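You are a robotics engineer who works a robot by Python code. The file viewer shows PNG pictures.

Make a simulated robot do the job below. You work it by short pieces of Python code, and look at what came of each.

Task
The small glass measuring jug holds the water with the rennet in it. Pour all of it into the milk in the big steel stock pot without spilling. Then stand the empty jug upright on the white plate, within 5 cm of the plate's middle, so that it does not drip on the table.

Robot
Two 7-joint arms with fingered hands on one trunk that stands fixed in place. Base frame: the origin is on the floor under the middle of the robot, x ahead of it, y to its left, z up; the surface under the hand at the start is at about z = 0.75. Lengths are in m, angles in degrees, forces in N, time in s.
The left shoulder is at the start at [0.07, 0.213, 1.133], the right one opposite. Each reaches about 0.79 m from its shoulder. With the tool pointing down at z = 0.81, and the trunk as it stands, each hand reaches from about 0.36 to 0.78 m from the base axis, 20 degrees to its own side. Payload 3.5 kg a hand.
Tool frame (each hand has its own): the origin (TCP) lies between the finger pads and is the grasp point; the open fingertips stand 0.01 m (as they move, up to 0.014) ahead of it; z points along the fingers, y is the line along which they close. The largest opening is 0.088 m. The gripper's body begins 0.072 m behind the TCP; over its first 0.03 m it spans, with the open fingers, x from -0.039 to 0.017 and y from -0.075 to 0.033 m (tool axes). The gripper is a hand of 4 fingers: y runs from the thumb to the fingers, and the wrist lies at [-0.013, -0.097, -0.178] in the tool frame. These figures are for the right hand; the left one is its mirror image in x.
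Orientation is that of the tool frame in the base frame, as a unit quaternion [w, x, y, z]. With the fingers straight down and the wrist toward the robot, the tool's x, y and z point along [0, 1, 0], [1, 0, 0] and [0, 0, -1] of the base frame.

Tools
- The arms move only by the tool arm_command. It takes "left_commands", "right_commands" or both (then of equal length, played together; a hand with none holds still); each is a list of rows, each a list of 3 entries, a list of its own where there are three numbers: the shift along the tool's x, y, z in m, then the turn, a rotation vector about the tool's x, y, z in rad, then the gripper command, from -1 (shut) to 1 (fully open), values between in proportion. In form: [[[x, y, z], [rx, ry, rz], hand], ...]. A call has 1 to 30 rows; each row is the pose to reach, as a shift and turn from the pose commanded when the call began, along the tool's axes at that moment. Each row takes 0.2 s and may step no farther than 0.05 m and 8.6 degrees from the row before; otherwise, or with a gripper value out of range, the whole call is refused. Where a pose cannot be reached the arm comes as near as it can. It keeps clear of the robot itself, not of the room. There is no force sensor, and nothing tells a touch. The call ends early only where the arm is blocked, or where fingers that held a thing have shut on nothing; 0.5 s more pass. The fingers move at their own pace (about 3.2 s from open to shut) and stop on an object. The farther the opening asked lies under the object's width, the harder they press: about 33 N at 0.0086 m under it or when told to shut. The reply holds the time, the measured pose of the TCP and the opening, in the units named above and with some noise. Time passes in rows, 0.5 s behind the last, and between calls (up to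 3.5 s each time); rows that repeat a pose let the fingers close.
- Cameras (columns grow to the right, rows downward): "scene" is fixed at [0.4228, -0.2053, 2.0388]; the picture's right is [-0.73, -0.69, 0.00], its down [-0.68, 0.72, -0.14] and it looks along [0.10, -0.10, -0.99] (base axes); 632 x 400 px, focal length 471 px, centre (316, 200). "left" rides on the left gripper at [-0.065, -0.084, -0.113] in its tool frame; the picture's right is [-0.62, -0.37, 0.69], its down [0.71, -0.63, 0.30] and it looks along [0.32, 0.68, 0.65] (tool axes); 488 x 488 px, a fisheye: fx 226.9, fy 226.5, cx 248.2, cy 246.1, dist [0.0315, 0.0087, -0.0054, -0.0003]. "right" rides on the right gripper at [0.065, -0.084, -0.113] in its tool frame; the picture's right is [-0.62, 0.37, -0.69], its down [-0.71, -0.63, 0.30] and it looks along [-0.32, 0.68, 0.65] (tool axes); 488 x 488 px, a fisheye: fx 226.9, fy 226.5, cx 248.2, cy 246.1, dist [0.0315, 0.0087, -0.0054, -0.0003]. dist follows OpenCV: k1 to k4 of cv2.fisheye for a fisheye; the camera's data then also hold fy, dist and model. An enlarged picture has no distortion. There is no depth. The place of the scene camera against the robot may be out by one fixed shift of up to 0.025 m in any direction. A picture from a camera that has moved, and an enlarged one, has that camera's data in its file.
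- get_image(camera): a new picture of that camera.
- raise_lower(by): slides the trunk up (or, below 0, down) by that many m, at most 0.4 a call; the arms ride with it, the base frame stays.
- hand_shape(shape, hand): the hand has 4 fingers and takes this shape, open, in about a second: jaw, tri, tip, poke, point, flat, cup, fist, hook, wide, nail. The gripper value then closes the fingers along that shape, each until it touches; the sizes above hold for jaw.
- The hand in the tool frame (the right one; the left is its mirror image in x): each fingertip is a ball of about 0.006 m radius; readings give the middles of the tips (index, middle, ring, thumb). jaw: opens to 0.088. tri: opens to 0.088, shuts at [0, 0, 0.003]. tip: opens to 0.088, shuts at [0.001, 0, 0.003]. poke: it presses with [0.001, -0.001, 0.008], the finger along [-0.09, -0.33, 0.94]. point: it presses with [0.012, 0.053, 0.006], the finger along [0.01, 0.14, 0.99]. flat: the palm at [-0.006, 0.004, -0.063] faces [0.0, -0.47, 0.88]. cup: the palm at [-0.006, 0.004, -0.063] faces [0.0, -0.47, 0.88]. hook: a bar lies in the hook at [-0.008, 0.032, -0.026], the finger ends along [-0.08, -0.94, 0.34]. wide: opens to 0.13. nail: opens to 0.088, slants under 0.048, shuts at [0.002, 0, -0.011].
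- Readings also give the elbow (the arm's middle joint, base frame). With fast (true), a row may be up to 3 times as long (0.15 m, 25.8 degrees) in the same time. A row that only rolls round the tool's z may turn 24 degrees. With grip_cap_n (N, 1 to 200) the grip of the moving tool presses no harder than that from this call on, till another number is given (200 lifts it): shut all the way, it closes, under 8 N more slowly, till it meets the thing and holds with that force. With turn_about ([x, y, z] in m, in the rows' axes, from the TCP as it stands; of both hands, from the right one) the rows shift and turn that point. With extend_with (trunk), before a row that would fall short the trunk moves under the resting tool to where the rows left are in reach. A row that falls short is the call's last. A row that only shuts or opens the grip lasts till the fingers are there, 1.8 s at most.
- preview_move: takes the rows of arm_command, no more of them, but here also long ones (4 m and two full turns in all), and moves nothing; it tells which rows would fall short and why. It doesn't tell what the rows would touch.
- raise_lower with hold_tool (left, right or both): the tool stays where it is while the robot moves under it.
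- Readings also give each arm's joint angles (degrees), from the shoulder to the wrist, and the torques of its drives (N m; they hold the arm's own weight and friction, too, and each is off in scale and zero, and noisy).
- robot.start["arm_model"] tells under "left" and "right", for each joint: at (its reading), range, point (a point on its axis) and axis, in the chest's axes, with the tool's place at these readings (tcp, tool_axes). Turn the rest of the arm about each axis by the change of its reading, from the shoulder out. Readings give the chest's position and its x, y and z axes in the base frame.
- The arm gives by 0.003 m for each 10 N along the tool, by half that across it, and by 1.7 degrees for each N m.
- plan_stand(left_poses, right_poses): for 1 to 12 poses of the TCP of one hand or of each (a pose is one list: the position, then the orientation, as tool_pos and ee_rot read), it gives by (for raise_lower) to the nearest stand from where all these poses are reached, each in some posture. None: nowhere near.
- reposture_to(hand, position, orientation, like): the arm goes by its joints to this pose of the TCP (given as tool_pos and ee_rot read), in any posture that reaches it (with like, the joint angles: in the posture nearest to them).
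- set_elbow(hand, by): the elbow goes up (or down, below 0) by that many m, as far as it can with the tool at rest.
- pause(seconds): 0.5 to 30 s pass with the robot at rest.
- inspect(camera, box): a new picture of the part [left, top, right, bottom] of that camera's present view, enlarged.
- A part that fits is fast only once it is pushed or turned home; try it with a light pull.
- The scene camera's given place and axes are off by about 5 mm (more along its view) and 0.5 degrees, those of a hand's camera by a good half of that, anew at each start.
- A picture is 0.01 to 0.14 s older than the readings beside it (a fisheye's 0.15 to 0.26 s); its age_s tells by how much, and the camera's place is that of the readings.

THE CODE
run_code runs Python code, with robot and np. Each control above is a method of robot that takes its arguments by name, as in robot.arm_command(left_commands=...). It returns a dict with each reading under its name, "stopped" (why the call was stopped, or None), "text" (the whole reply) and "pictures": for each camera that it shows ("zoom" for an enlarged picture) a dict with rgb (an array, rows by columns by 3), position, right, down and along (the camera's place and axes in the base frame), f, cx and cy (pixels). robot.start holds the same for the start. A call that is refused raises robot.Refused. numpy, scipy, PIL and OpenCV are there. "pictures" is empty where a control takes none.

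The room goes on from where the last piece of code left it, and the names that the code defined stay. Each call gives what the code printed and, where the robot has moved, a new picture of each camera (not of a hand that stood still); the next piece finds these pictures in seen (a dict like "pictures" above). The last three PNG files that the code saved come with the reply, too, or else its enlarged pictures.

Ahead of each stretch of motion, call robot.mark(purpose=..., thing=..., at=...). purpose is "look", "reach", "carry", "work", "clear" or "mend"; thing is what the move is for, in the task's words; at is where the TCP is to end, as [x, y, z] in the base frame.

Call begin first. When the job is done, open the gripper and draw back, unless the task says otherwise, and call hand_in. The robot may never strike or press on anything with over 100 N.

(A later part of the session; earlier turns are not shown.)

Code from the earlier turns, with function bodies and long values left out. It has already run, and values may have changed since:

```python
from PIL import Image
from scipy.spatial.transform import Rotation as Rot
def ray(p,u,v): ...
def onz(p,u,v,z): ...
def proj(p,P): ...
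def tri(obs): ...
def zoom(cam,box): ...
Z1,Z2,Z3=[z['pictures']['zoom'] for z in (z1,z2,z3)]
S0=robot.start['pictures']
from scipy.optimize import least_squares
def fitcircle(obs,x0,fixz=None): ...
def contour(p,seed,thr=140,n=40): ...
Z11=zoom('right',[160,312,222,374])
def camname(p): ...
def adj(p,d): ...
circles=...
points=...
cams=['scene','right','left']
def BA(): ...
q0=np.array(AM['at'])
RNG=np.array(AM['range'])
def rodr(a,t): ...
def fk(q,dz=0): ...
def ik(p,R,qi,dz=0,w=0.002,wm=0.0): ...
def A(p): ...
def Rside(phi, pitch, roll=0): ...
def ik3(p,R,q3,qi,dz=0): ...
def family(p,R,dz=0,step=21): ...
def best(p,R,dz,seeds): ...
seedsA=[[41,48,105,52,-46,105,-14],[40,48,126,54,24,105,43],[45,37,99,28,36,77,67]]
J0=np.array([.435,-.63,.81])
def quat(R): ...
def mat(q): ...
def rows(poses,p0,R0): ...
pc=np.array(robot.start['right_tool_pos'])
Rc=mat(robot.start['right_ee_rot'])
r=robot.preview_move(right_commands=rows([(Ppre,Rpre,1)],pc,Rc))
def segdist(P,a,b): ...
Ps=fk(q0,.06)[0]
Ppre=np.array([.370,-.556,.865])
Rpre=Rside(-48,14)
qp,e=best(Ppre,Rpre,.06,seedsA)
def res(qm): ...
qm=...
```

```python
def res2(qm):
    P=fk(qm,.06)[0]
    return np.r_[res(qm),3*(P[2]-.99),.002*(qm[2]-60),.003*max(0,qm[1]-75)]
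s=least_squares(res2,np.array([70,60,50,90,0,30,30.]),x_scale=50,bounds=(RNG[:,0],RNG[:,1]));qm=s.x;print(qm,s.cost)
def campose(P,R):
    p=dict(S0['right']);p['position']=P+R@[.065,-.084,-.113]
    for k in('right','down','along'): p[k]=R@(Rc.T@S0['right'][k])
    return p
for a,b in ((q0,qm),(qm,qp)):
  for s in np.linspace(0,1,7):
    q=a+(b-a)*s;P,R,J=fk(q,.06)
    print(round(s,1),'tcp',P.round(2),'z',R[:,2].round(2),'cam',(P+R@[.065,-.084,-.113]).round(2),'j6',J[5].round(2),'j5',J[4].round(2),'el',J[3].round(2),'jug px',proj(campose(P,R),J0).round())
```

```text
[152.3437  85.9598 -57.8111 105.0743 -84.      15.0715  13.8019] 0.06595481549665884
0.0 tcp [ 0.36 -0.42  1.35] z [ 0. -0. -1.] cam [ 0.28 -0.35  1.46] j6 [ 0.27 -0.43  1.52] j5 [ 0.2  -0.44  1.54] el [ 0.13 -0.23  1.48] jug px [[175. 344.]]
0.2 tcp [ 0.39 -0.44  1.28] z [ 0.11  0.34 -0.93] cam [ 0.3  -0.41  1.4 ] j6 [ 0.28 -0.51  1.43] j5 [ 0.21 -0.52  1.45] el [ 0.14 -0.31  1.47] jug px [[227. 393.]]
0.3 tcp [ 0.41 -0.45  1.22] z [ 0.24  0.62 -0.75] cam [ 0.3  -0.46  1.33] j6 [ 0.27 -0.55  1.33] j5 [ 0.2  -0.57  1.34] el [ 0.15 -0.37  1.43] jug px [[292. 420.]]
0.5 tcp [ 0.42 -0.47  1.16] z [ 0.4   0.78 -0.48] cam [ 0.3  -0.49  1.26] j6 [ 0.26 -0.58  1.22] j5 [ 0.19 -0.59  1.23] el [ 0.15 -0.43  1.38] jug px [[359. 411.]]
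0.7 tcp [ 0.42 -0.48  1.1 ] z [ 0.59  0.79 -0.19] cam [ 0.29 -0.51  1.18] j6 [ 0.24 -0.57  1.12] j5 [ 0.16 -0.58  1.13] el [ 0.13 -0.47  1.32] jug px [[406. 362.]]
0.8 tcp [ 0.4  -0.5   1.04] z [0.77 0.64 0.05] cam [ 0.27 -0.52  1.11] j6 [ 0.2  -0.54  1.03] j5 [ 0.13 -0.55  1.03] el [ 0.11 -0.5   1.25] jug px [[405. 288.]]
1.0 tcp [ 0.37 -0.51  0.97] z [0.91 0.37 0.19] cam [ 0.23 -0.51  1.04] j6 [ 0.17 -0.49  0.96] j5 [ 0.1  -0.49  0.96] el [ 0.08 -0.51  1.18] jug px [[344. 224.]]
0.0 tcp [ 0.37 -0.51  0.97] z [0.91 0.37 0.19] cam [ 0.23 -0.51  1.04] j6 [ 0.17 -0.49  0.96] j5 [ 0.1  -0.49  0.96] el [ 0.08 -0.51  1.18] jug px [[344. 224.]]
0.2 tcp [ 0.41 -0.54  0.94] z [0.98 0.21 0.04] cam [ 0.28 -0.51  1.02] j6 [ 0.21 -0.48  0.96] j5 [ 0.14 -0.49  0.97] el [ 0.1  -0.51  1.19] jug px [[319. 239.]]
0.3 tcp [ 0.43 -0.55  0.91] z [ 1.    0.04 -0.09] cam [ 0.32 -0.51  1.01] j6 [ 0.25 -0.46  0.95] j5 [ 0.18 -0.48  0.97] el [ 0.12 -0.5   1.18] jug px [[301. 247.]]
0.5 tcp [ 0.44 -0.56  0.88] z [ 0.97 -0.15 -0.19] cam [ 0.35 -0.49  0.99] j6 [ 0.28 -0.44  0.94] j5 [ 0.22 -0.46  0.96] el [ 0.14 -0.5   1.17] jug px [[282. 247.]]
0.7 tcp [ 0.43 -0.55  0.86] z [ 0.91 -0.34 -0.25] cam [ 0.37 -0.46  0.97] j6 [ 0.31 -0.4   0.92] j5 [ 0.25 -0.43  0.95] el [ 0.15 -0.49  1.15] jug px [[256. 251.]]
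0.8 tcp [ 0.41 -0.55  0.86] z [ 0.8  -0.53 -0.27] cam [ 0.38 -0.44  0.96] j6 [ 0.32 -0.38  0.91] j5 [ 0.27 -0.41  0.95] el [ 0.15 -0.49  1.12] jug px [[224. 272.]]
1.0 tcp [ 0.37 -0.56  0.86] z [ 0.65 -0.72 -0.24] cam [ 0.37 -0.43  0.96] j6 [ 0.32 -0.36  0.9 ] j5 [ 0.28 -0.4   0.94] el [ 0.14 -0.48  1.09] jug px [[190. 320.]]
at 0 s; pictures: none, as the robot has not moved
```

```python
Pv=np.array([.385,-.53,1.0]);Rv=Rside(-10,22)
for q3 in (0,30,60,80):
    qm,e=ik3(Pv,Rv,q3,np.array([95,70,20,105,-60,25,0.]),.06);print(qm.round(),e)
    for s in np.linspace(0,1,6)[1:]:
        q=q0+(qm-q0)*s;P,R,J=fk(q,.06)
        print('  ',round(s,1),'tcp',P.round(2),'z',R[:,2].round(2),'j6',J[5].round(2),'j5',J[4].round(2),'el',J[3].round(2),'jug px',proj(campose(P,R),J0).round())
dn=np.array([0,0,.06])
for Rv_ in (Rside(-10,22),Rside(15,25)):
    ps=[(Pv,Rv_,1),(Ppre,Rpre,1),(J0,Rside(-66,13),1),(J0+[0,0,.12],Rside(-50,13),1),(np.array([.47,-.42,1.17]),Rside(0,13),1),(np.array([.72,-.26,1.16]),Rside(30,13),1)]
    print(robot.preview_move(right_commands=rows([(p-dn,R,g) for p,R,g in ps],pc,Rc))['text'])
```

```text
[134. 106.   0. 131. -84.  64. -73.] 0.0997693268947109
   0.2 tcp [ 0.45 -0.39  1.24] z [ 0.23  0.47 -0.86] j6 [ 0.32 -0.5   1.36] j5 [ 0.26 -0.53  1.37] el [ 0.17 -0.34  1.45] jug px [[234. 489.]]
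   0.4 tcp [ 0.49 -0.37  1.19] z [ 0.53  0.71 -0.46] j6 [ 0.33 -0.5   1.2 ] j5 [ 0.27 -0.53  1.2 ] el [ 0.18 -0.42  1.37] jug px [[360. 566.]]
   0.6 tcp [ 0.51 -0.41  1.15] z [ 0.84  0.53 -0.11] j6 [ 0.31 -0.45  1.1 ] j5 [ 0.25 -0.48  1.08] el [ 0.16 -0.48  1.28] jug px [[455. 486.]]
   0.8 tcp [ 0.47 -0.48  1.09] z [ 0.99  0.1  -0.09] j6 [ 0.28 -0.41  1.06] j5 [ 0.22 -0.42  1.02] el [ 0.11 -0.51  1.19] jug px [[392. 387.]]
   1.0 tcp [ 0.39 -0.53  1.  ] z [ 0.91 -0.2  -0.36] j6 [ 0.24 -0.39  1.05] j5 [ 0.19 -0.38  1.  ] el [ 0.03 -0.5   1.12] jug px [[266. 321.]]
[104. 107.  30. 131. -64.  63. -52.] 4.792796239140203e-11
   0.2 tcp [ 0.47 -0.36  1.2 ] z [ 0.11  0.52 -0.85] j6 [ 0.36 -0.48  1.33] j5 [ 0.3  -0.51  1.34] el [ 0.19 -0.34  1.43] jug px [[273. 485.]]
   0.4 tcp [ 0.52 -0.32  1.12] z [ 0.36  0.81 -0.46] j6 [ 0.37 -0.46  1.15] j5 [ 0.31 -0.5   1.16] el [ 0.22 -0.42  1.35] jug px [[444. 511.]]
   0.6 tcp [ 0.53 -0.35  1.07] z [ 0.71  0.68 -0.16] j6 [ 0.34 -0.41  1.06] j5 [ 0.27 -0.45  1.05] el [ 0.19 -0.48  1.25] jug px [[511. 379.]]
   0.8 tcp [ 0.49 -0.43  1.03] z [ 0.95  0.28 -0.16] j6 [ 0.29 -0.39  1.03] j5 [ 0.22 -0.41  1.01] el [ 0.11 -0.51  1.18] jug px [[411. 306.]]
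   1.0 tcp [ 0.38 -0.53  1.  ] z [ 0.91 -0.16 -0.37] j6 [ 0.23 -0.41  1.05] j5 [ 0.17 -0.41  1.03] el [ 0.01 -0.5   1.15] jug px [[266. 321.]]
[ 65. 100.  60. 131. -71.  65. -46.] 9.875034385145442e-15
   0.2 tcp [ 0.48 -0.32  1.17] z [-0.02  0.57 -0.82] j6 [ 0.4  -0.45  1.29] j5 [ 0.34 -0.49  1.31] el [ 0.23 -0.33  1.42] jug px [[307. 500.]]
   0.4 tcp [ 0.51 -0.25  1.07] z [ 0.18  0.91 -0.37] j6 [ 0.39 -0.41  1.1 ] j5 [ 0.34 -0.46  1.11] el [ 0.26 -0.41  1.31] jug px [[532. 476.]]
   0.6 tcp [ 0.52 -0.28  1.03] z [ 0.62  0.78 -0.07] j6 [ 0.34 -0.36  1.01] j5 [ 0.28 -0.41  1.  ] el [ 0.23 -0.46  1.21] jug px [[560. 281.]]
   0.8 tcp [ 0.49 -0.4   0.99] z [ 0.94  0.32 -0.14] j6 [ 0.29 -0.37  1.01] j5 [ 0.22 -0.39  0.99] el [ 0.14 -0.5   1.16] jug px [[413. 246.]]
   1.0 tcp [ 0.38 -0.53  1.  ] z [ 0.91 -0.16 -0.37] j6 [ 0.23 -0.41  1.05] j5 [ 0.17 -0.41  1.03] el [ 0.04 -0.51  1.19] jug px [[266. 321.]]
[ 42.  99.  80. 131. -74.  66. -43.] 1.3253313498532193e-11
   0.2 tcp [ 0.48 -0.29  1.14] z [-0.1   0.6  -0.79] j6 [ 0.41 -0.44  1.26] j5 [ 0.36 -0.48  1.29] el [ 0.25 -0.32  1.4 ] jug px [[332. 510.]]
   0.4 tcp [ 0.51 -0.21  1.04] z [ 0.1   0.96 -0.28] j6 [ 0.4  -0.38  1.06] j5 [ 0.35 -0.43  1.07] el [ 0.28 -0.4   1.28] jug px [[584. 434.]]
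   0.6 tcp [ 0.52 -0.25  1.  ] z [0.61 0.79 0.01] j6 [ 0.33 -0.34  0.98] j5 [ 0.27 -0.38  0.97] el [ 0.23 -0.46  1.17] jug px [[567. 210.]]
   0.8 tcp [ 0.47 -0.4   0.97] z [ 0.94  0.31 -0.12] j6 [ 0.28 -0.36  0.99] j5 [ 0.21 -0.38  0.97] el [ 0.14 -0.5   1.15] jug px [[397. 215.]]
   1.0 tcp [ 0.38 -0.53  1.  ] z [ 0.91 -0.16 -0.37] j6 [ 0.23 -0.41  1.05] j5 [ 0.17 -0.41  1.03] el [ 0.06 -0.51  1.2 ] jug px [[266. 321.]]
right hand would fall short: row 2, 3, 4, 5, 6 (row 2: joint 1, 5 at its end (1 is at the shoulder); short by 0.137 m and 41.0 degrees; another posture of the arm reaches the last pose; with extend_with the robot looks for a place from which the rows are in reach)
right fingertips at the last pose, as now bent (base frame): [[0.746, -0.301, 1.105], [0.745, -0.303, 1.091], [0.74, -0.306, 1.078], [0.695, -0.216, 1.1]]
right hand would fall short: row 2, 3, 4, 5, 6 (row 2: joint 1, 5 at its end (1 is at the shoulder); short by 0.085 m and 42.0 degrees; another posture of the arm reaches the last pose; with extend_with the robot looks for a place from which the rows are in reach)
right fingertips at the last pose, as now bent (base frame): [[0.746, -0.301, 1.105], [0.745, -0.303, 1.091], [0.74, -0.306, 1.078], [0.695, -0.216, 1.1]]
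at 0 s; pictures: scene
```

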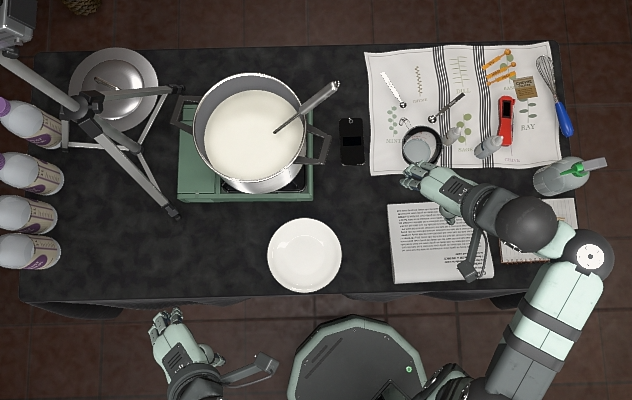

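```python
HP=np.array([[.012,.075,-.01],[-.032,.075,-.012],[0,-.075,-.01],[-.035,.04,-.06],[-.035,-.02,-.1],[.065,-.084,-.113],[0,0,0]])
def cyl(P,c,r,z1):
    return np.hypot(np.maximum(np.hypot(P[:,0]-c[0],P[:,1]-c[1])-r,0),np.maximum(P[:,2]-z1,0)).min()
def clear(P,R):
    H=P+HP@R.T
    return dict(jug=min(cyl(H[:-1],(.435,-.63),.055,.86),cyl(H[:-1],(.38,-.612),.01,.86)),pot=min(cyl(H,(.727,-.331),.125,1.07),cyl(H,(.585,-.405),.045,1.05)),table=H[:,2].min()-.775,spray=cyl(H,(.125,-.82),.05,1.05),drop=cyl(H,(.31,-.75),.025,.93))
Ppre=np.array([.370,-.548,.875]);Rpre=Rside(-47,14)
qp,e=best(Ppre,Rpre,.06,seedsA);print(qp,e,clear(Ppre,Rpre))
def res3(qm):
    r=list(res(qm))
    for s in np.linspace(0,.9,10):
        P,R,_=fk(qm+(qp-qm)*s,.06);c=clear(P,R);r+=[8*max(0,.05-c['jug']),8*max(0,.06-c['table'])]
    P,R,_=fk(qm,.06)
    return np.r_[r,.01*max(0,-76-qm[4]),1.0*(P[2]-.98)]
s=least_squares(res3,np.array([150,85,-55,105,-75,15,0.]),x_scale=50,bounds=(RNG[:,0],RNG[:,1]));qm=s.x;print(qm,s.cost)
for a,b in ((q0,qm),(qm,qp)):
  for s in np.linspace(0,1,7):
    q=a+(b-a)*s;P,R,J=fk(q,.06)
    print(round(s,1),'tcp',P.round(2),'z',R[:,2].round(2),'j5',J[4].round(2),'el',J[3].round(2),'px',proj(campose(P,R),J0).round(),{k:round(float(v),3) for k,v in clear(P,R).items()})
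```

```text
[ 32.2987  72.2602  99.9395 104.5758  -1.8791 110.3049  37.19  ] 0.0029199745623190347 {'jug': np.float64(0.06823688439925908), 'pot': np.float64(0.14206701495029944), 'table': np.float64(0.07185359950636405), 'spray': np.float64(0.2422506720278233), 'drop': np.float64(0.1308240887472164)}
[152.7183  99.6392 -53.0728 114.4529 -82.4514  43.5091 -35.7268] 0.047861956615307545
0.0 tcp [ 0.36 -0.42  1.35] z [ 0. -0. -1.] j5 [ 0.2  -0.44  1.54] el [ 0.13 -0.23  1.48] px [[175. 344.]] {'jug': 0.514, 'pot': 0.323, 'table': 0.571, 'spray': 0.492, 'drop': 0.52}
0.2 tcp [ 0.4  -0.44  1.28] z [ 0.19  0.33 -0.92] j5 [ 0.21 -0.53  1.43] el [ 0.14 -0.32  1.46] px [[212. 418.]] {'jug': 0.438, 'pot': 0.256, 'table': 0.494, 'spray': 0.434, 'drop': 0.439}
0.3 tcp [ 0.43 -0.46  1.21] z [ 0.41  0.56 -0.72] j5 [ 0.2  -0.58  1.3 ] el [ 0.15 -0.39  1.42] px [[264. 468.]] {'jug': 0.354, 'pot': 0.202, 'table': 0.412, 'spray': 0.381, 'drop': 0.373}
0.5 tcp [ 0.44 -0.49  1.14] z [ 0.64  0.61 -0.47] j5 [ 0.18 -0.58  1.18] el [ 0.14 -0.45  1.35] px [[323. 469.]] {'jug': 0.28, 'pot': 0.156, 'table': 0.337, 'spray': 0.315, 'drop': 0.279}
0.7 tcp [ 0.43 -0.52  1.06] z [ 0.83  0.48 -0.28] j5 [ 0.15 -0.55  1.07] el [ 0.12 -0.49  1.28] px [[350. 412.]] {'jug': 0.2, 'pot': 0.149, 'table': 0.261, 'spray': 0.277, 'drop': 0.202}
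0.8 tcp [ 0.39 -0.53  0.97] z [ 0.94  0.23 -0.23] j5 [ 0.12 -0.49  0.98] el [ 0.09 -0.51  1.2 ] px [[312. 325.]] {'jug': 0.093, 'pot': 0.184, 'table': 0.178, 'spray': 0.267, 'drop': 0.142}
1.0 tcp [ 0.33 -0.51  0.87] z [ 0.93 -0.   -0.36] j5 [ 0.1  -0.41  0.92] el [ 0.05 -0.5   1.12] px [[222. 238.]] {'jug': 0.053, 'pot': 0.213, 'table': 0.059, 'spray': 0.254, 'drop': 0.143}
0.0 tcp [ 0.33 -0.51  0.87] z [ 0.93 -0.   -0.36] j5 [ 0.1  -0.41  0.92] el [ 0.05 -0.5   1.12] px [[222. 238.]] {'jug': 0.053, 'pot': 0.213, 'table': 0.059, 'spray': 0.254, 'drop': 0.143}
0.2 tcp [ 0.34 -0.55  0.87] z [ 0.9  -0.13 -0.42] j5 [ 0.12 -0.44  0.94] el [ 0.06 -0.51  1.15] px [[195. 265.]] {'jug': 0.052, 'pot': 0.207, 'table': 0.061, 'spray': 0.218, 'drop': 0.1}
0.3 tcp [ 0.35 -0.58  0.87] z [ 0.86 -0.25 -0.45] j5 [ 0.16 -0.45  0.96] el [ 0.08 -0.51  1.17] px [[189. 293.]] {'jug': 0.06, 'pot': 0.195, 'table': 0.07, 'spray': 0.205, 'drop': 0.077}
0.5 tcp [ 0.37 -0.59  0.88] z [ 0.82 -0.36 -0.44] j5 [ 0.2  -0.45  0.97] el [ 0.1  -0.51  1.17] px [[200. 308.]] {'jug': 0.055, 'pot': 0.174, 'table': 0.078, 'spray': 0.212, 'drop': 0.076}
0.7 tcp [ 0.39 -0.58  0.88] z [ 0.79 -0.47 -0.4 ] j5 [ 0.23 -0.44  0.97] el [ 0.13 -0.5   1.16] px [[212. 307.]] {'jug': 0.044, 'pot': 0.151, 'table': 0.078, 'spray': 0.23, 'drop': 0.092}
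0.8 tcp [ 0.39 -0.56  0.88] z [ 0.74 -0.58 -0.33] j5 [ 0.26 -0.41  0.96] el [ 0.14 -0.49  1.13] px [[210. 305.]] {'jug': 0.044, 'pot': 0.136, 'table': 0.074, 'spray': 0.244, 'drop': 0.113}
1.0 tcp [ 0.37 -0.55  0.87] z [ 0.66 -0.71 -0.24] j5 [ 0.28 -0.39  0.95] el [ 0.14 -0.48  1.1 ] px [[195. 320.]] {'jug': 0.068, 'pot': 0.142, 'table': 0.072, 'spray': 0.242, 'drop': 0.131}
at 0 s; pictures: none, as the robot has not moved
```

```python
Ppre=np.array([.37,-.555,.925]);Rpre=Rside(-42,14)
qp,e=best(Ppre,Rpre,.06,seedsA);print(qp,e)
def res3(qm):
    r=list(res(qm))
    for s in np.linspace(0,.9,10):
        P,R,_=fk(qm+(qp-qm)*s,.06);r+=[8*max(0,.895-(P+HP@R.T)[:,2].min())]
    P,R,_=fk(qm,.06)
    return np.r_[r,.02*max(0,-76-qm[4]),3.0*(P[2]-.99)]
s=least_squares(res3,np.array([150,85,-55,105,-75,15,0.]),x_scale=50,bounds=(RNG[:,0],RNG[:,1]));qm=s.x;print(qm,s.cost)
for a,b in ((q0,qm),(qm,qp)):
  for s in np.linspace(0,1,7):
    q=a+(b-a)*s;P,R,J=fk(q,.06)
    print(round(s,1),'tcp',P.round(2),'z',R[:,2].round(2),'x',R[:,0].round(2),'j5',J[4].round(2),'el',J[3].round(2),'px',proj(campose(P,R),J0).round(),{k:round(float(v),2) for k,v in clear(P,R).items()})
```

```text
[ 43.9578  81.9498  90.139  114.7755  -1.8429 107.7583  34.6981] 0.0023187911572590037
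[170.      96.1533 -47.7649 119.3094 -77.9319  53.6071 -40.3008] 0.05090334096359437
0.0 tcp [ 0.36 -0.42  1.35] z [ 0. -0. -1.] x [ 0.  1. -0.] j5 [ 0.2  -0.44  1.54] el [ 0.13 -0.23  1.48] px [[175. 344.]] {'jug': 0.51, 'pot': 0.32, 'table': 0.57, 'spray': 0.49, 'drop': 0.52}
0.2 tcp [ 0.41 -0.44  1.3 ] z [ 0.26  0.33 -0.91] x [-0.13  0.94  0.31] j5 [ 0.2  -0.52  1.43] el [ 0.13 -0.31  1.47] px [[204. 433.]] {'jug': 0.45, 'pot': 0.28, 'table': 0.51, 'spray': 0.45, 'drop': 0.45}
0.3 tcp [ 0.44 -0.46  1.26] z [ 0.52  0.54 -0.66] x [-0.2   0.83  0.53] j5 [ 0.2  -0.57  1.32] el [ 0.12 -0.39  1.43] px [[254. 503.]] {'jug': 0.39, 'pot': 0.23, 'table': 0.45, 'spray': 0.41, 'drop': 0.4}
0.5 tcp [ 0.46 -0.49  1.21] z [ 0.75  0.57 -0.35] x [-0.19  0.69  0.7 ] j5 [ 0.19 -0.57  1.2 ] el [ 0.12 -0.45  1.37] px [[328. 523.]] {'jug': 0.33, 'pot': 0.19, 'table': 0.39, 'spray': 0.35, 'drop': 0.33}
0.7 tcp [ 0.46 -0.52  1.15] z [ 0.91  0.4  -0.11] x [-0.12  0.51  0.85] j5 [ 0.19 -0.54  1.1 ] el [ 0.11 -0.49  1.3 ] px [[384. 475.]] {'jug': 0.27, 'pot': 0.14, 'table': 0.34, 'spray': 0.31, 'drop': 0.26}
0.8 tcp [ 0.45 -0.53  1.07] z [ 0.99  0.15 -0.05] x [0.01 0.25 0.97] j5 [ 0.19 -0.48  1.02] el [ 0.09 -0.51  1.22] px [[380. 386.]] {'jug': 0.19, 'pot': 0.12, 'table': 0.26, 'spray': 0.31, 'drop': 0.2}
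1.0 tcp [ 0.43 -0.51  0.97] z [ 0.98 -0.05 -0.17] x [ 0.17 -0.08  0.98] j5 [ 0.19 -0.4   0.97] el [ 0.08 -0.5   1.14] px [[322. 288.]] {'jug': 0.08, 'pot': 0.12, 'table': 0.16, 'spray': 0.32, 'drop': 0.17}
0.0 tcp [ 0.43 -0.51  0.97] z [ 0.98 -0.05 -0.17] x [ 0.17 -0.08  0.98] j5 [ 0.19 -0.4   0.97] el [ 0.08 -0.5   1.14] px [[322. 288.]] {'jug': 0.08, 'pot': 0.12, 'table': 0.16, 'spray': 0.32, 'drop': 0.17}
0.2 tcp [ 0.42 -0.53  0.95] z [ 0.95 -0.14 -0.27] x [ 0.24 -0.18  0.95] j5 [ 0.2  -0.42  0.99] el [ 0.08 -0.51  1.15] px [[293. 287.]] {'jug': 0.05, 'pot': 0.12, 'table': 0.14, 'spray': 0.3, 'drop': 0.15}
0.3 tcp [ 0.41 -0.55  0.94] z [ 0.91 -0.24 -0.34] x [ 0.29 -0.23  0.93] j5 [ 0.21 -0.43  1.  ] el [ 0.08 -0.51  1.17] px [[269. 293.]] {'jug': 0.04, 'pot': 0.13, 'table': 0.13, 'spray': 0.28, 'drop': 0.13}
0.5 tcp [ 0.41 -0.56  0.93] z [ 0.86 -0.34 -0.37] x [ 0.3  -0.26  0.92] j5 [ 0.22 -0.43  1.01] el [ 0.09 -0.51  1.17] px [[251. 301.]] {'jug': 0.04, 'pot': 0.13, 'table': 0.12, 'spray': 0.26, 'drop': 0.11}
0.7 tcp [ 0.4  -0.56  0.92] z [ 0.81 -0.45 -0.37] x [ 0.28 -0.25  0.93] j5 [ 0.24 -0.43  1.01] el [ 0.11 -0.51  1.17] px [[238. 311.]] {'jug': 0.04, 'pot': 0.13, 'table': 0.12, 'spray': 0.25, 'drop': 0.11}
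0.8 tcp [ 0.39 -0.56  0.92] z [ 0.77 -0.55 -0.32] x [ 0.24 -0.22  0.95] j5 [ 0.25 -0.42  1.01] el [ 0.12 -0.5   1.16] px [[229. 323.]] {'jug': 0.06, 'pot': 0.14, 'table': 0.12, 'spray': 0.24, 'drop': 0.11}
1.0 tcp [ 0.37 -0.56  0.92] z [ 0.72 -0.65 -0.24] x [ 0.18 -0.16  0.97] j5 [ 0.26 -0.4   1.  ] el [ 0.12 -0.5   1.14] px [[222. 341.]] {'jug': 0.08, 'pot': 0.15, 'table': 0.12, 'spray': 0.24, 'drop': 0.12}
at 0 s; pictures: none, as the robot has not moved
```

```python
qm=np.array([160,90,-45,114,-76,42,-26.])
ok=True
for a,b in ((q0,qm),(qm,qp)):
  for s in np.linspace(0,1,7):
    q=a+(b-a)*s;P,R,J=fk(q,.06);c=clear(P,R)
    if a is q0 and min(c.values())<.07: ok=False
    print(round(s,1),'tcp',P.round(2),'z',R[:,2].round(2),{k:round(float(v),2) for k,v in c.items()})
Pv,Rv,_=fk(qm,.06)
def show(r):
    global last
    last=r
    print({k:r.get(k) for k in('stopped','t','right_tool_pos','right_ee_rot','right_gripper_width','right_fingertips','right_joint angles','right_joint torques','right_elbow','chest position')})
if ok:
    robot.mark(purpose='reach',thing='small glass measuring jug',at=[float(x) for x in Pv])
    show(robot.raise_lower(by=0.06))
    show(robot.hand_shape(shape='wide',hand='right'))
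    r=robot.reposture_to(hand='right',position=[float(x) for x in Pv],orientation=quat(Rv),like=[float(x) for x in qm]);show(r);print(r['text'])
```

```text
0.0 tcp [ 0.36 -0.42  1.35] z [ 0. -0. -1.] {'jug': 0.51, 'pot': 0.32, 'table': 0.57, 'spray': 0.49, 'drop': 0.52}
0.2 tcp [ 0.41 -0.43  1.29] z [ 0.2   0.32 -0.93] {'jug': 0.45, 'pot': 0.27, 'table': 0.51, 'spray': 0.45, 'drop': 0.45}
0.3 tcp [ 0.44 -0.45  1.24] z [ 0.42  0.56 -0.72] {'jug': 0.38, 'pot': 0.22, 'table': 0.44, 'spray': 0.41, 'drop': 0.4}
0.5 tcp [ 0.46 -0.47  1.19] z [ 0.63  0.64 -0.44] {'jug': 0.33, 'pot': 0.17, 'table': 0.38, 'spray': 0.36, 'drop': 0.33}
0.7 tcp [ 0.47 -0.5   1.14] z [ 0.81  0.55 -0.2 ] {'jug': 0.26, 'pot': 0.14, 'table': 0.33, 'spray': 0.32, 'drop': 0.26}
0.8 tcp [ 0.46 -0.52  1.06] z [ 0.94  0.33 -0.07] {'jug': 0.18, 'pot': 0.13, 'table': 0.26, 'spray': 0.31, 'drop': 0.21}
1.0 tcp [ 0.43 -0.52  0.98] z [ 0.99  0.08 -0.09] {'jug': 0.09, 'pot': 0.13, 'table': 0.17, 'spray': 0.3, 'drop': 0.17}
0.0 tcp [ 0.43 -0.52  0.98] z [ 0.99  0.08 -0.09] {'jug': 0.09, 'pot': 0.13, 'table': 0.17, 'spray': 0.3, 'drop': 0.17}
0.2 tcp [ 0.43 -0.53  0.95] z [ 0.98 -0.02 -0.19] {'jug': 0.05, 'pot': 0.12, 'table': 0.14, 'spray': 0.3, 'drop': 0.15}
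0.3 tcp [ 0.43 -0.54  0.93] z [ 0.95 -0.14 -0.28] {'jug': 0.03, 'pot': 0.12, 'table': 0.11, 'spray': 0.29, 'drop': 0.14}
0.5 tcp [ 0.42 -0.55  0.91] z [ 0.9  -0.26 -0.34] {'jug': 0.02, 'pot': 0.12, 'table': 0.1, 'spray': 0.28, 'drop': 0.13}
0.7 tcp [ 0.41 -0.55  0.91] z [ 0.85 -0.4  -0.36] {'jug': 0.02, 'pot': 0.12, 'table': 0.1, 'spray': 0.27, 'drop': 0.12}
0.8 tcp [ 0.39 -0.55  0.91] z [ 0.78 -0.53 -0.33] {'jug': 0.05, 'pot': 0.13, 'table': 0.1, 'spray': 0.25, 'drop': 0.12}
1.0 tcp [ 0.37 -0.56  0.92] z [ 0.72 -0.65 -0.24] {'jug': 0.08, 'pot': 0.15, 'table': 0.12, 'spray': 0.24, 'drop': 0.12}
{'stopped': None, 't': 1.3, 'right_tool_pos': [0.3654, -0.4177, 1.3442], 'right_ee_rot': [-0.001, 0.707, 0.707, -0.001], 'right_gripper_width': 0.0878, 'right_fingertips': [[0.0052, 0.0496, 0.0019], [-0.0093, 0.0498, 0.003], [-0.0233, 0.05, 0.0001], [0.0, -0.0501, 0.0018]], 'right_joint angles': [169.8, -1.6, -75.2, 82.5, -83.5, -44.2, 12.2], 'right_joint torques': [5.62, -3.74, -0.38, -4.59, 0.1, 0.35, 0.02], 'right_elbow': [0.1292, -0.2303, 1.4807], 'chest position': [0.0021, -0.0016, 1.1929]}
{'stopped': None, 't': 2.2, 'right_tool_pos': [0.3653, -0.4199, 1.3437], 'right_ee_rot': [-0.001, 0.707, 0.707, -0.001], 'right_gripper_width': 0.1286, 'right_fingertips': [[0.0044, 0.0702, -0.0111], [-0.0087, 0.0708, -0.0108], [-0.0228, 0.0689, -0.0128], [-0.0015, -0.0698, -0.0117]], 'right_joint angles': [169.9, -1.6, -75.3, 82.6, -83.6, -44.2, 12.2], 'right_joint torques': [5.26, -4.02, -0.76, -4.39, 0.15, 0.47, -0.02], 'right_elbow': [0.1275, -0.2356, 1.4828], 'chest position': [0.002, -0.0021, 1.1929]}
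{'stopped': None, 't': 5.7, 'right_tool_pos': [0.4298, -0.5208, 0.9802], 'right_ee_rot': [-0.039, 0.738, 0.014, 0.673], 'right_gripper_width': 0.1293, 'right_fingertips': [[0.0059, 0.0708, -0.0109], [-0.0087, 0.0708, -0.0108], [-0.0226, 0.0713, -0.014], [0.0002, -0.0711, -0.0132]], 'right_joint angles': [158.0, 89.9, -43.0, 114.5, -76.2, 42.3, -26.5], 'right_joint torques': [3.94, -10.91, 4.32, 0.64, -1.07, -0.36, -0.02], 'right_elbow': [0.0816, -0.506, 1.1676], 'chest position': [0.0023, -0.0027, 1.1916]}
t: 5.7
left_tool_pos: [0.4794, -0.0178, 1.3863]
left_ee_rot: [-0.002, 0.707, 0.708, 0.0]
left_gripper_width: 0.0874
left_shape: jaw
left_fingertips: [[-0.0047, 0.0489, 0.0023], [0.0086, 0.0504, 0.0028], [0.0225, 0.0498, -0.0003], [-0.0001, -0.0498, 0.001]]
left_joint angles: [168.1, -16.4, 32.9, 55.5, 45.9, -69.3, -10.2]
left_joint torques: [7.5, 6.34, -0.82, -4.95, -0.1, 0.53, -0.03]
left_elbow: [0.1548, 0.1136, 1.4598]
right_tool_pos: [0.4298, -0.5208, 0.9802]
right_ee_rot: [-0.039, 0.738, 0.014, 0.673]
right_gripper_width: 0.1293
right_shape: wide
right_fingertips: [[0.0059, 0.0708, -0.0109], [-0.0087, 0.0708, -0.0108], [-0.0226, 0.0713, -0.014], [0.0002, -0.0711, -0.0132]]
right_joint angles: [158.0, 89.9, -43.0, 114.5, -76.2, 42.3, -26.5]
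right_joint torques: [3.94, -10.91, 4.32, 0.64, -1.07, -0.36, -0.02]
right_elbow: [0.0816, -0.506, 1.1676]
trunk travel left (down, up): [-0.756, 0.084]
chest position: [0.0023, -0.0027, 1.1916]
chest axes: [[1.0, 0.0, -0.0018], [0.0, 1.0, 0.0022], [0.0018, -0.0022, 1.0]]
at 6 s; pictures: scene, right, left
```

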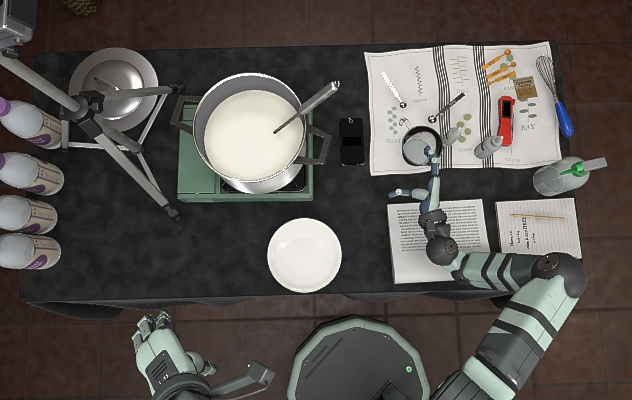

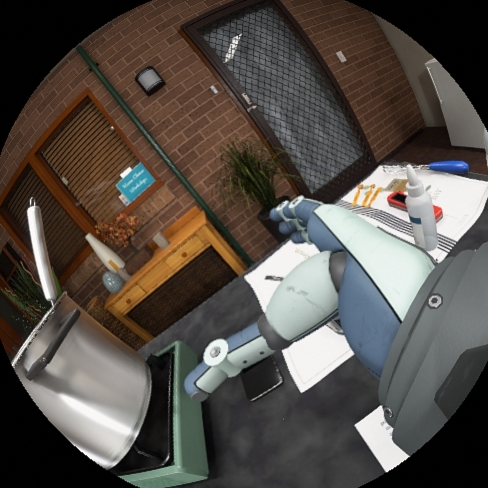

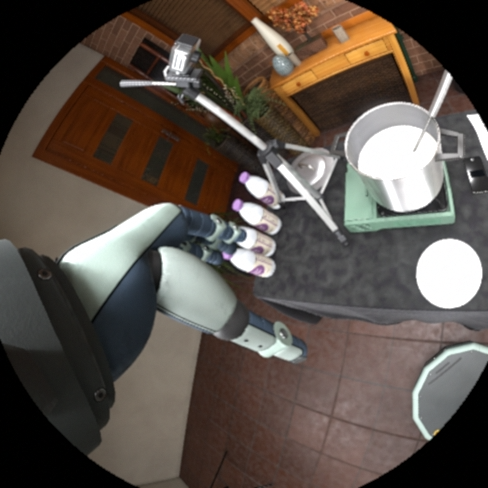

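```python
S1=dict(seen);st1=last
Y1=zoom('scene',[375,125,475,235])
Y2=zoom('right',[225,305,335,415])
Y3=zoom('right',[0,190,170,400])
for p in (Y1,Y2,Y3): print({a:b for a,b in p.items() if a!='rgb'})
```

```text
{'position': array([ 0.4228, -0.2053,  2.0388]), 'right': array([-0.728 , -0.6856,  0.    ]), 'down': array([-0.679 ,  0.7209, -0.1388]), 'along': array([ 0.0952, -0.101 , -0.9903]), 'f': 1712.8, 'cx': -80.4, 'cy': 272.7, 'age_s': 0.019}
{'position': array([ 0.3165, -0.4466,  1.0578]), 'right': array([-0.7183, -0.4024, -0.5676]), 'down': array([ 0.1879,  0.6732, -0.7152]), 'along': array([ 0.6698, -0.6204, -0.408 ]), 'f': 712.6, 'cx': 114.0, 'cy': -190.0, 'age_s': 0.189}
{'position': array([ 0.3165, -0.4466,  1.0578]), 'right': array([-0.7183, -0.4024, -0.5676]), 'down': array([ 0.1879,  0.6732, -0.7152]), 'along': array([ 0.6698, -0.6204, -0.408 ]), 'f': 190.9, 'cx': 409.1, 'cy': 78.5, 'age_s': 0.189}
at 6 s; pictures: 022_zoom.png, 023_zoom.png, 024_zoom.png
```

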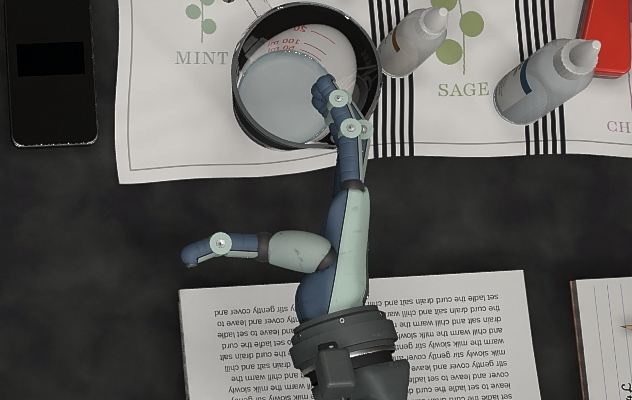

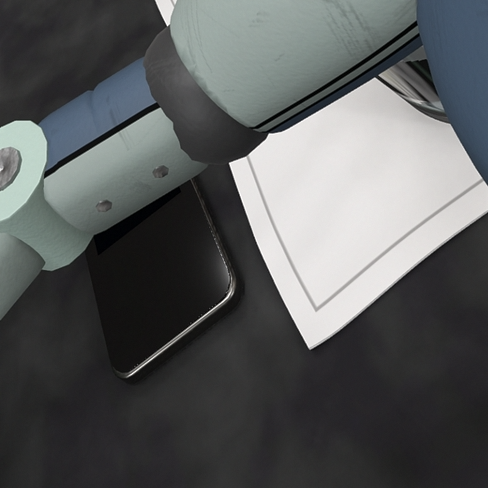

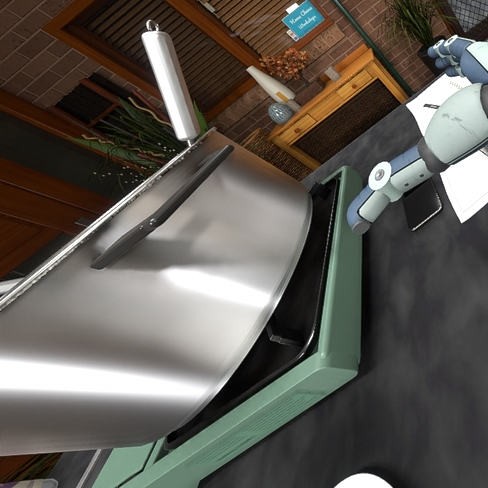

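```python
REG=[]
def reg(S):
    for k,p in S.items():
        if k in cams: REG.append((np.array(p['position']),k))
reg(S0);reg(S1)
def camname(p):
    return min(REG,key=lambda a:np.linalg.norm(a[0]-p['position']))[1]
def adj(p,d):
    q=dict(p);B=np.stack([p['right'],p['down'],p['along']],1);B2=B@Rot.from_rotvec(d[3:]).as_matrix()
    q['position']=p['position']+B@d[:3];q['right'],q['down'],q['along']=B2.T
    return q
def tipw(st,i): return np.array(st['right_tool_pos'])+mat(st['right_ee_rot'])@np.array(st['right_fingertips'][i])
known=[(Y1,189,257,tipw(st1,3),.002),(Y1,326,83,tipw(st1,0),.002)]
points['towel'].append((Y2,310,348))
points['towel in']=[(Z1,90,288),(Z2,129,45),(Y2,317,309)]
points['spoon end'].append((Y3,152,25))
points['dropper2']=[(Z1,604,149),(S1['right'],409,166)]
def BA(verbose=True):
    x0=np.r_[np.zeros(18),np.concatenate([c[1] for c in circles.values()]),np.concatenate([tri(o)[0] for o in points.values()])]
    def res(x):
        D={k:x[6*i:6*i+6] for i,k in enumerate(cams)};cache={}
        def AA(p):
            if id(p) not in cache: cache[id(p)]=adj(p,D[camname(p)])
            return cache[id(p)]
        r=list(D['scene'][:3]/0.013)+list(D['scene'][3:]/0.007)
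        for k in cams[1:]: r+=list(D[k][:3]/0.003)+list(D[k][3:]/0.005)
        i=18
        for n,(obs,_) in circles.items():
            c=x[i:i+4];i+=4
            for p,pts in obs:
                for u,v in (pts if len(pts)<15 else pts[::4]):
                    P=onz(AA(p),u,v,c[2]); r.append((np.hypot(*(P[:2]-c[:2]))-c[3])/(0.0015 if n!='pot' else 0.003))
        for n,obs in points.items():
            X=x[i:i+3];i+=3
            for p,u,v in obs:
                o,d=ray(AA(p),u,v); r+=list(np.cross(X-o,d)/0.0015)
        for p,u,v,X,sg in known:
            o,d=ray(AA(p),u,v); r+=list(np.cross(X-o,d)/sg)
        return np.array(r)
    s=least_squares(res,x0,loss='soft_l1');x=s.x
    cov=np.linalg.pinv(s.jac.T@s.jac);sd=np.sqrt(np.diag(cov));out={}
    for i,k in enumerate(cams): print(k,x[6*i:6*i+6])
    i=18
    for n in circles: print(n,x[i:i+4],sd[i:i+4]);out[n]=x[i:i+4];i+=4
    for n in points: print(n,x[i:i+3],sd[i:i+3]);out[n]=x[i:i+3];i+=3
    print(np.std(s.fun),np.abs(s.fun).max())
    return {k:x[6*i:6*i+6] for i,k in enumerate(cams)},out
D,W=BA()
# hand outline in tool frame
def intool(p,u,v,st,x=0.0):
    o,d=ray(A(p),u,v);R=mat(st['right_ee_rot']);o=R.T@(o-st['right_tool_pos']);d=R.T@d
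    return o+d*(x-o[0])/d[0]
for n,u,v,x in [('idx tip',326,83,.006),('DIP',339,98,.012),('PIP',351,128,.015),('prox inner',338,160,.008),('MCP',352,186,.012),('MCP outer',369,192,.01),('palm',327,215,.0),('back',369,270,0),('thumb base in',300,230,.005),('thumb mcp in',263,232,.005),('thumb ip',221,243,.008),('thumb pad',198,242,0),('wrist L',290,345,-.01),('wrist R',400,335,-.01)]:
    print(n,intool(Y1,u,v,st1,x))
Y4=zoom('scene',[385,140,455,220])
```

```text
scene [-0.0027 -0.0064 -0.0082  0.0036  0.0075 -0.0059]
right [ 0.0003  0.0025  0.0012 -0.0026  0.0039  0.002 ]
left [-0.0004 -0.0002  0.0033 -0.0068 -0.0008  0.0025]
pot [ 0.7378 -0.3345  1.0506  0.124 ] [0.0035 0.0019 0.0031 0.0012]
plate [ 0.4668 -0.2177  0.7716  0.0993] [0.0024 0.0017 0.0054 0.0009]
jug [ 0.4376 -0.6415  0.8337  0.0539] [0.0018 0.003  0.0061 0.0006]
water [ 0.437  -0.6422  0.7648  0.0376] [0.0019 0.0035 0.007  0.0007]
spoon end [ 0.6388 -0.5016  1.1678] [0.0022 0.002  0.0019]
spoon milk [ 0.7106 -0.3735  0.9654] [0.0036 0.0025 0.0053]
hc1 [ 0.563  -0.3882  1.0305] [0.0023 0.0018 0.0041]
hc2 [ 0.5972 -0.4481  1.029 ] [0.0026 0.0022 0.0039]
towel [ 0.4863 -0.5063  0.7502] [0.0023 0.0022 0.0053]
btn [ 0.6344 -0.5824  0.7534] [0.0033 0.0032 0.0064]
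dropper [ 0.3973 -0.7312  0.8683] [0.0019 0.005  0.0081]
towel2 [ 0.7491 -0.7644  0.7457] [0.0047 0.0058 0.0084]
M [ 0.5175 -0.6066  0.7528] [0.0028 0.0037 0.0089]
handle end [ 0.5238 -0.6672  0.7718] [0.0029 0.0043 0.0086]
handle top [ 0.5258 -0.6679  0.8157] [0.0027 0.004  0.0076]
towel in [ 0.487  -0.5201  0.7492] [0.0026 0.0024 0.0061]
dropper2 [ 0.3059 -0.7716  0.9015] [0.0018 0.0037 0.0037]
0.3878828357978856 1.3566427847072997
idx tip [ 0.006   0.0702 -0.0118]
DIP [ 0.012   0.0647 -0.0244]
PIP [ 0.015   0.0521 -0.0421]
prox inner [ 0.008   0.0327 -0.048 ]
MCP [ 0.012   0.0229 -0.0649]
MCP outer [ 0.01    0.0271 -0.0755]
palm [ 0.      0.0021 -0.0638]
back [ 0.     -0.0103 -0.1052]
thumb base in [ 0.005  -0.0179 -0.0566]
thumb mcp in [ 0.005  -0.0334 -0.0394]
thumb ip [ 0.008  -0.0563 -0.0234]
thumb pad [ 0.     -0.0626 -0.0114]
wrist L [-0.01   -0.0769 -0.0957]
wrist R [-0.01   -0.0289 -0.145 ]
at 6 s; pictures: 025_zoom.png
```

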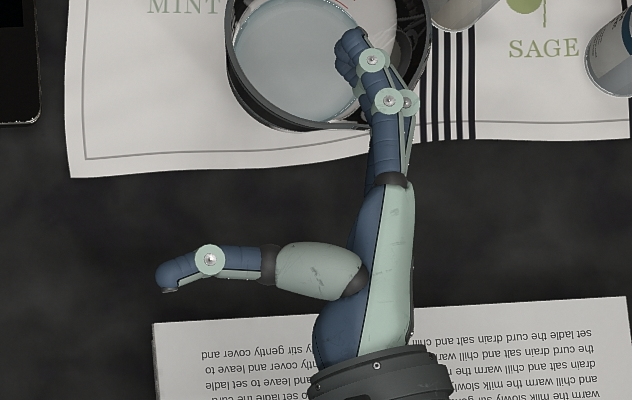

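```python
st0=robot.start
for x in (.007,.009):
    print('jaw IP',intool(Z2,374,146,st0,x),'wide IP',intool(Y2,5,166,st1,x),intool(S1['right'],216,352,st1,x))
print('jaw MCP',intool(S0['right'],257,319,st0,.003),'wide MCP',intool(S1['right'],272,332,st1,.003))
print('jaw tip',intool(Z2,300,245,st0,.0),'wide tip',intool(S1['right'],196,386,st1,.0))
print('thumb base',intool(Y4,348,275,st1,.01),'mcp',intool(Y4,268,262,st1,.003),'ip',intool(Y4,209,260,st1,.008))
print('left jaw PIP/DIP px in right cam, jaw vs wide')
for S,n in ((S0,'a'),(S1,'b')):
    im=Image.fromarray(S['right']['rgb'].astype(np.uint8)).crop((170,180,370,410)).resize((800,920),Image.LANCZOS);im.save(f'h{n}.png')
print('spout',onz(A(Z11),141,365,.834),'base',[np.hypot(*(onz(A(Z11),u,v,.755)[:2]-W['jug'][:2])) for u,v in[(87,255),(100,205),(100,305),(125,175)]])
```

```text
jaw IP [ 0.007  -0.046  -0.0147] wide IP [ 0.007  -0.0569 -0.0277] [ 0.007  -0.0573 -0.028 ]
jaw IP [ 0.009  -0.0474 -0.0182] wide IP [ 0.009  -0.058  -0.0308] [ 0.009  -0.0584 -0.0311]
jaw MCP [ 0.003  -0.0365 -0.0379] wide MCP [ 0.003  -0.045  -0.0521]
jaw tip [ 0.     -0.0548  0.0024] wide tip [-0.     -0.0734 -0.0155]
thumb base [ 0.01   -0.0241 -0.0761] mcp [ 0.003  -0.0396 -0.0443] ip [ 0.008  -0.057  -0.0231]
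left jaw PIP/DIP px in right cam, jaw vs wide
spout [ 0.3769 -0.6218  0.834 ] base [np.float64(0.040786199532094815), np.float64(0.04060715873286587), np.float64(0.040088148472102715), np.float64(0.039106409042111066)]
at 6 s; pictures: ha.png, hb.png
```

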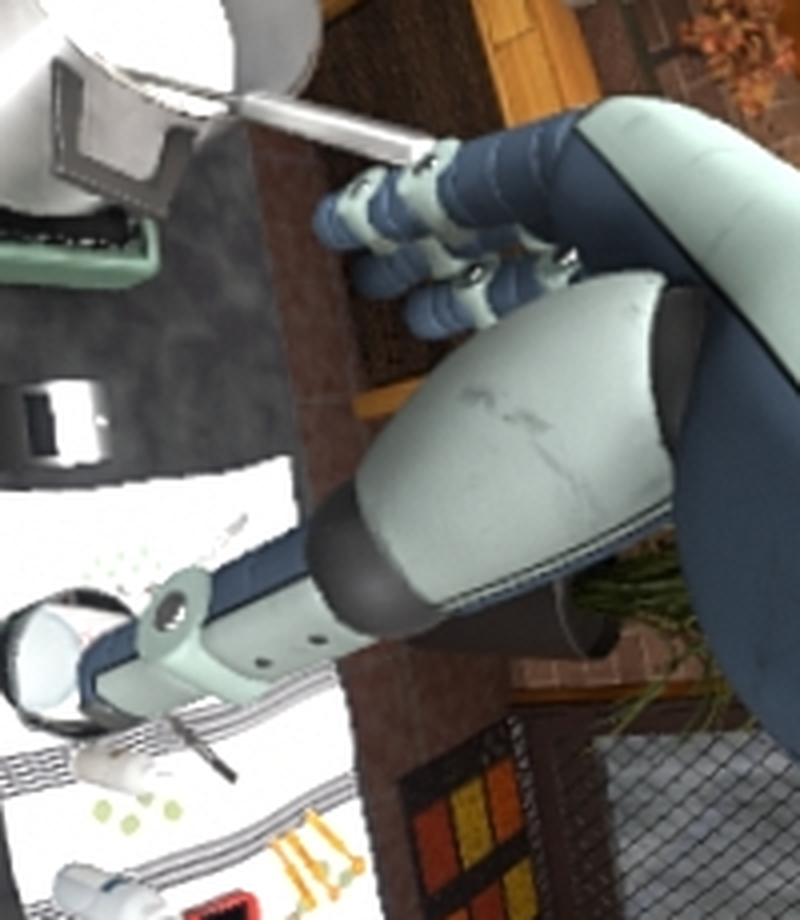

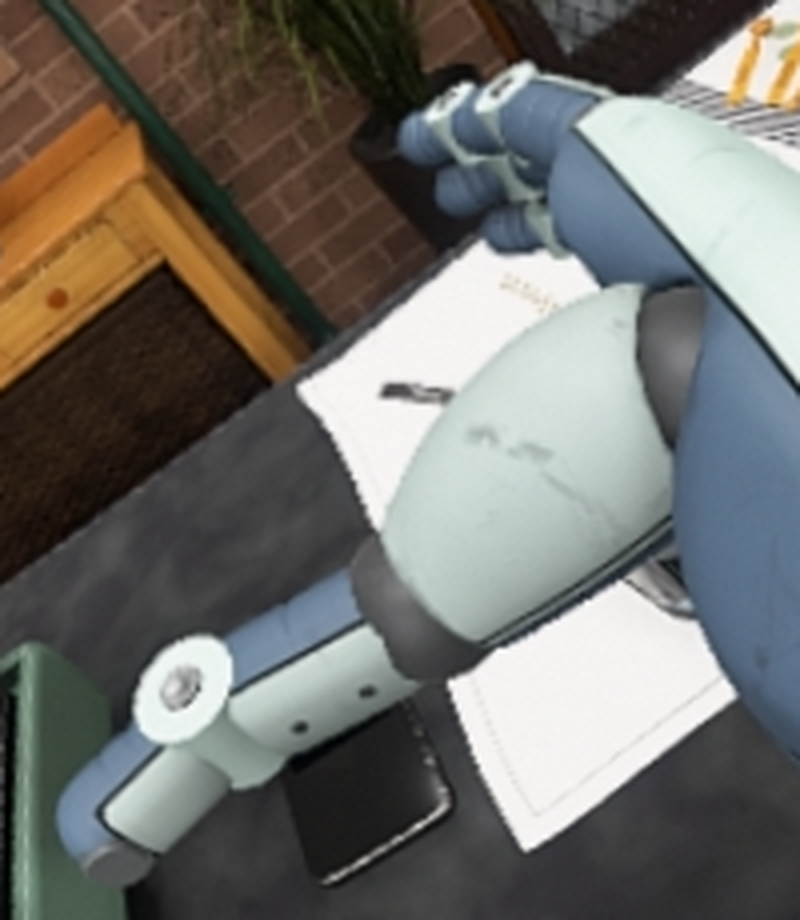

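```python
JC=np.array([.4376,-.6415,.793])
def clear(P,R):
    H=P+HP@R.T
    return dict(jug=min(cyl(H[:-1],JC,.055,.836),cyl(H[:-1],(.38,-.622),.006,.836)),pot=min(cyl(H,(.738,-.335),.126,1.055),cyl(H,(.59,-.41),.045,1.04)),table=H[:,2].min()-.752,drop=min(cyl(H,(.306,-.77),.025,.905),cyl(H,(.397,-.731),.02,.87)))
def grasp(phi,pitch=12,back=0):
    R=Rside(phi,pitch);h=np.array([np.cos(np.radians(phi)),np.sin(np.radians(phi)),0])
    return JC-R[:,1]*.003-h*back,R
for phi in (-62,-66,-70,-74):
    s=f'{phi} '
    for b,up in ((0,0),(.045,0),(0,.06)):
        P,R=grasp(phi,12,b);q,e=best(P+[0,0,up],R,.06,seedsA);s+=str(q.round().astype(int))+('' if e<.006 else 'X')+f' j5z {fk(q,.06)[2][4][2]:.3f} | '
    print(s)
qn=np.array(last['right_joint angles'])
for Ppre,Rpre in ((np.array([.385,-.56,.87]),Rside(-50,12)),(np.array([.375,-.55,.84]),Rside(-50,12)),(np.array([.375,-.545,.90]),Rside(-45,10))):
    qp,e=best(Ppre,Rpre,.06,seedsA);print(qp,e)
    for s in np.linspace(0,1,9)[1:]:
        q=qn+(qp-qn)*s;P,R,J=fk(q,.06);c=clear(P,R)
        print(round(s,1),'tcp',P.round(2),'z',R[:,2].round(2),proj(campose(P,R),JC).round(),{k:round(float(v),3) for k,v in c.items()})
pc=np.array(last['right_tool_pos']);Rcur=mat(last['right_ee_rot'])
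print(robot.preview_move(right_commands=rows([(np.array([.385,-.56,.85]),Rside(-50,12),1),(*grasp(-66),1)],pc,Rcur))['text'])
```

```text
-62 [ 43  41 105  35  22  85  53] j5z 0.880 | [ 32  38 104  42 -54  93 -11] j5z 0.813 | [ 36  47 105  49 -52  94 -16] j5z 0.866 | 
-66 [ 41  37 110  29   2  86  34] j5z 0.865 | [ 33  33 108  34 -51  92 -10] j5z 0.813 | [ 38  42 108  41 -54  93 -20] j5z 0.862 | 
-70 [ 44  30 111  15   0  82  31]X j5z 0.865 | [ 36  31 110  29 -41  93  -3] j5z 0.823 | [ 40  37 111  33 -51  93 -18] j5z 0.863 | 
-74 [ 45  28 113  13   0  82  30]X j5z 0.870 | [ 39  31 113  27 -23  95  13] j5z 0.841 | [ 42  36 112  29 -41  94 -10] j5z 0.873 | 
[ 32.8968  68.493  101.7389  97.349   -1.9666 109.8795  36.5604] 0.00261265060953448
0.1 tcp [ 0.44 -0.54  0.97] z [ 0.99 -0.01 -0.17] [[330. 306.]] {'jug': 0.098, 'pot': 0.125, 'table': 0.182, 'drop': 0.119}
0.2 tcp [ 0.45 -0.56  0.96] z [ 0.97 -0.1  -0.23] [[320. 309.]] {'jug': 0.086, 'pot': 0.116, 'table': 0.17, 'drop': 0.102}
0.4 tcp [ 0.45 -0.56  0.94] z [ 0.95 -0.19 -0.26] [[314. 308.]] {'jug': 0.075, 'pot': 0.105, 'table': 0.159, 'drop': 0.093}
0.5 tcp [ 0.46 -0.56  0.93] z [ 0.91 -0.29 -0.28] [[306. 303.]] {'jug': 0.061, 'pot': 0.096, 'table': 0.145, 'drop': 0.09}
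0.6 tcp [ 0.46 -0.56  0.91] z [ 0.87 -0.4  -0.28] [[294. 296.]] {'jug': 0.046, 'pot': 0.091, 'table': 0.13, 'drop': 0.093}
0.8 tcp [ 0.45 -0.56  0.9 ] z [ 0.82 -0.51 -0.27] [[273. 293.]] {'jug': 0.03, 'pot': 0.093, 'table': 0.113, 'drop': 0.1}
0.9 tcp [ 0.42 -0.56  0.88] z [ 0.74 -0.63 -0.25] [[244. 301.]] {'jug': 0.029, 'pot': 0.107, 'table': 0.099, 'drop': 0.108}
1.0 tcp [ 0.39 -0.56  0.87] z [ 0.63 -0.75 -0.21] [[210. 326.]] {'jug': 0.064, 'pot': 0.135, 'table': 0.089, 'drop': 0.129}
[ 31.4884  64.9508  99.3068  93.8895  -1.2693 109.7621  41.1198] 0.0024965078992595633
0.1 tcp [ 0.44 -0.54  0.97] z [ 0.99 -0.01 -0.17] [[329. 308.]] {'jug': 0.098, 'pot': 0.127, 'table': 0.182, 'drop': 0.116}
0.2 tcp [ 0.45 -0.56  0.95] z [ 0.97 -0.1  -0.23] [[320. 312.]] {'jug': 0.086, 'pot': 0.117, 'table': 0.17, 'drop': 0.098}
0.4 tcp [ 0.46 -0.57  0.94] z [ 0.94 -0.19 -0.27] [[314. 310.]] {'jug': 0.072, 'pot': 0.106, 'table': 0.156, 'drop': 0.089}
0.5 tcp [ 0.46 -0.57  0.92] z [ 0.92 -0.29 -0.28] [[307. 302.]] {'jug': 0.055, 'pot': 0.096, 'table': 0.139, 'drop': 0.087}
0.6 tcp [ 0.46 -0.56  0.9 ] z [ 0.88 -0.39 -0.28] [[293. 290.]] {'jug': 0.035, 'pot': 0.089, 'table': 0.119, 'drop': 0.093}
0.8 tcp [ 0.45 -0.55  0.88] z [ 0.82 -0.51 -0.27] [[268. 282.]] {'jug': 0.013, 'pot': 0.091, 'table': 0.096, 'drop': 0.099}
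0.9 tcp [ 0.42 -0.55  0.86] z [ 0.74 -0.63 -0.24] [[231. 286.]] {'jug': 0.033, 'pot': 0.107, 'table': 0.075, 'drop': 0.113}
1.0 tcp [ 0.38 -0.55  0.84] z [ 0.63 -0.75 -0.21] [[186. 311.]] {'jug': 0.069, 'pot': 0.139, 'table': 0.059, 'drop': 0.142}
[ 43.3131  74.2821  88.3352 107.6291  -0.3844 112.2815  41.4109] 0.0038240667853822945
0.1 tcp [ 0.43 -0.53  0.96] z [ 0.98 -0.   -0.18] [[325. 295.]] {'jug': 0.089, 'pot': 0.128, 'table': 0.173, 'drop': 0.12}
0.2 tcp [ 0.43 -0.55  0.94] z [ 0.96 -0.1  -0.24] [[307. 292.]] {'jug': 0.07, 'pot': 0.122, 'table': 0.154, 'drop': 0.104}
0.4 tcp [ 0.43 -0.55  0.93] z [ 0.94 -0.19 -0.29] [[291. 291.]] {'jug': 0.055, 'pot': 0.118, 'table': 0.139, 'drop': 0.096}
0.5 tcp [ 0.43 -0.56  0.92] z [ 0.9  -0.3  -0.32] [[276. 291.]] {'jug': 0.044, 'pot': 0.115, 'table': 0.128, 'drop': 0.097}
0.6 tcp [ 0.42 -0.56  0.91] z [ 0.86 -0.4  -0.32] [[262. 293.]] {'jug': 0.038, 'pot': 0.115, 'table': 0.12, 'drop': 0.101}
0.8 tcp [ 0.41 -0.55  0.9 ] z [ 0.81 -0.51 -0.3 ] [[247. 300.]] {'jug': 0.041, 'pot': 0.118, 'table': 0.116, 'drop': 0.11}
0.9 tcp [ 0.4  -0.55  0.9 ] z [ 0.76 -0.6  -0.25] [[233. 312.]] {'jug': 0.057, 'pot': 0.126, 'table': 0.115, 'drop': 0.125}
1.0 tcp [ 0.38 -0.55  0.9 ] z [ 0.7  -0.7  -0.17] [[222. 333.]] {'jug': 0.081, 'pot': 0.14, 'table': 0.118, 'drop': 0.146}
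right hand would fall short: row 1, 2 (row 1: joint 1, 2, 5 at its end (1 is at the shoulder); short by 0.051 m and 20.0 degrees; another posture of the arm reaches the last pose; with extend_with the robot looks for a place from which the rows are in reach)
right fingertips at the last pose, as now bent (base frame): [[0.371, -0.659, 0.802], [0.37, -0.658, 0.788], [0.368, -0.652, 0.775], [0.5, -0.6, 0.798]]
at 6 s; pictures: scene
```

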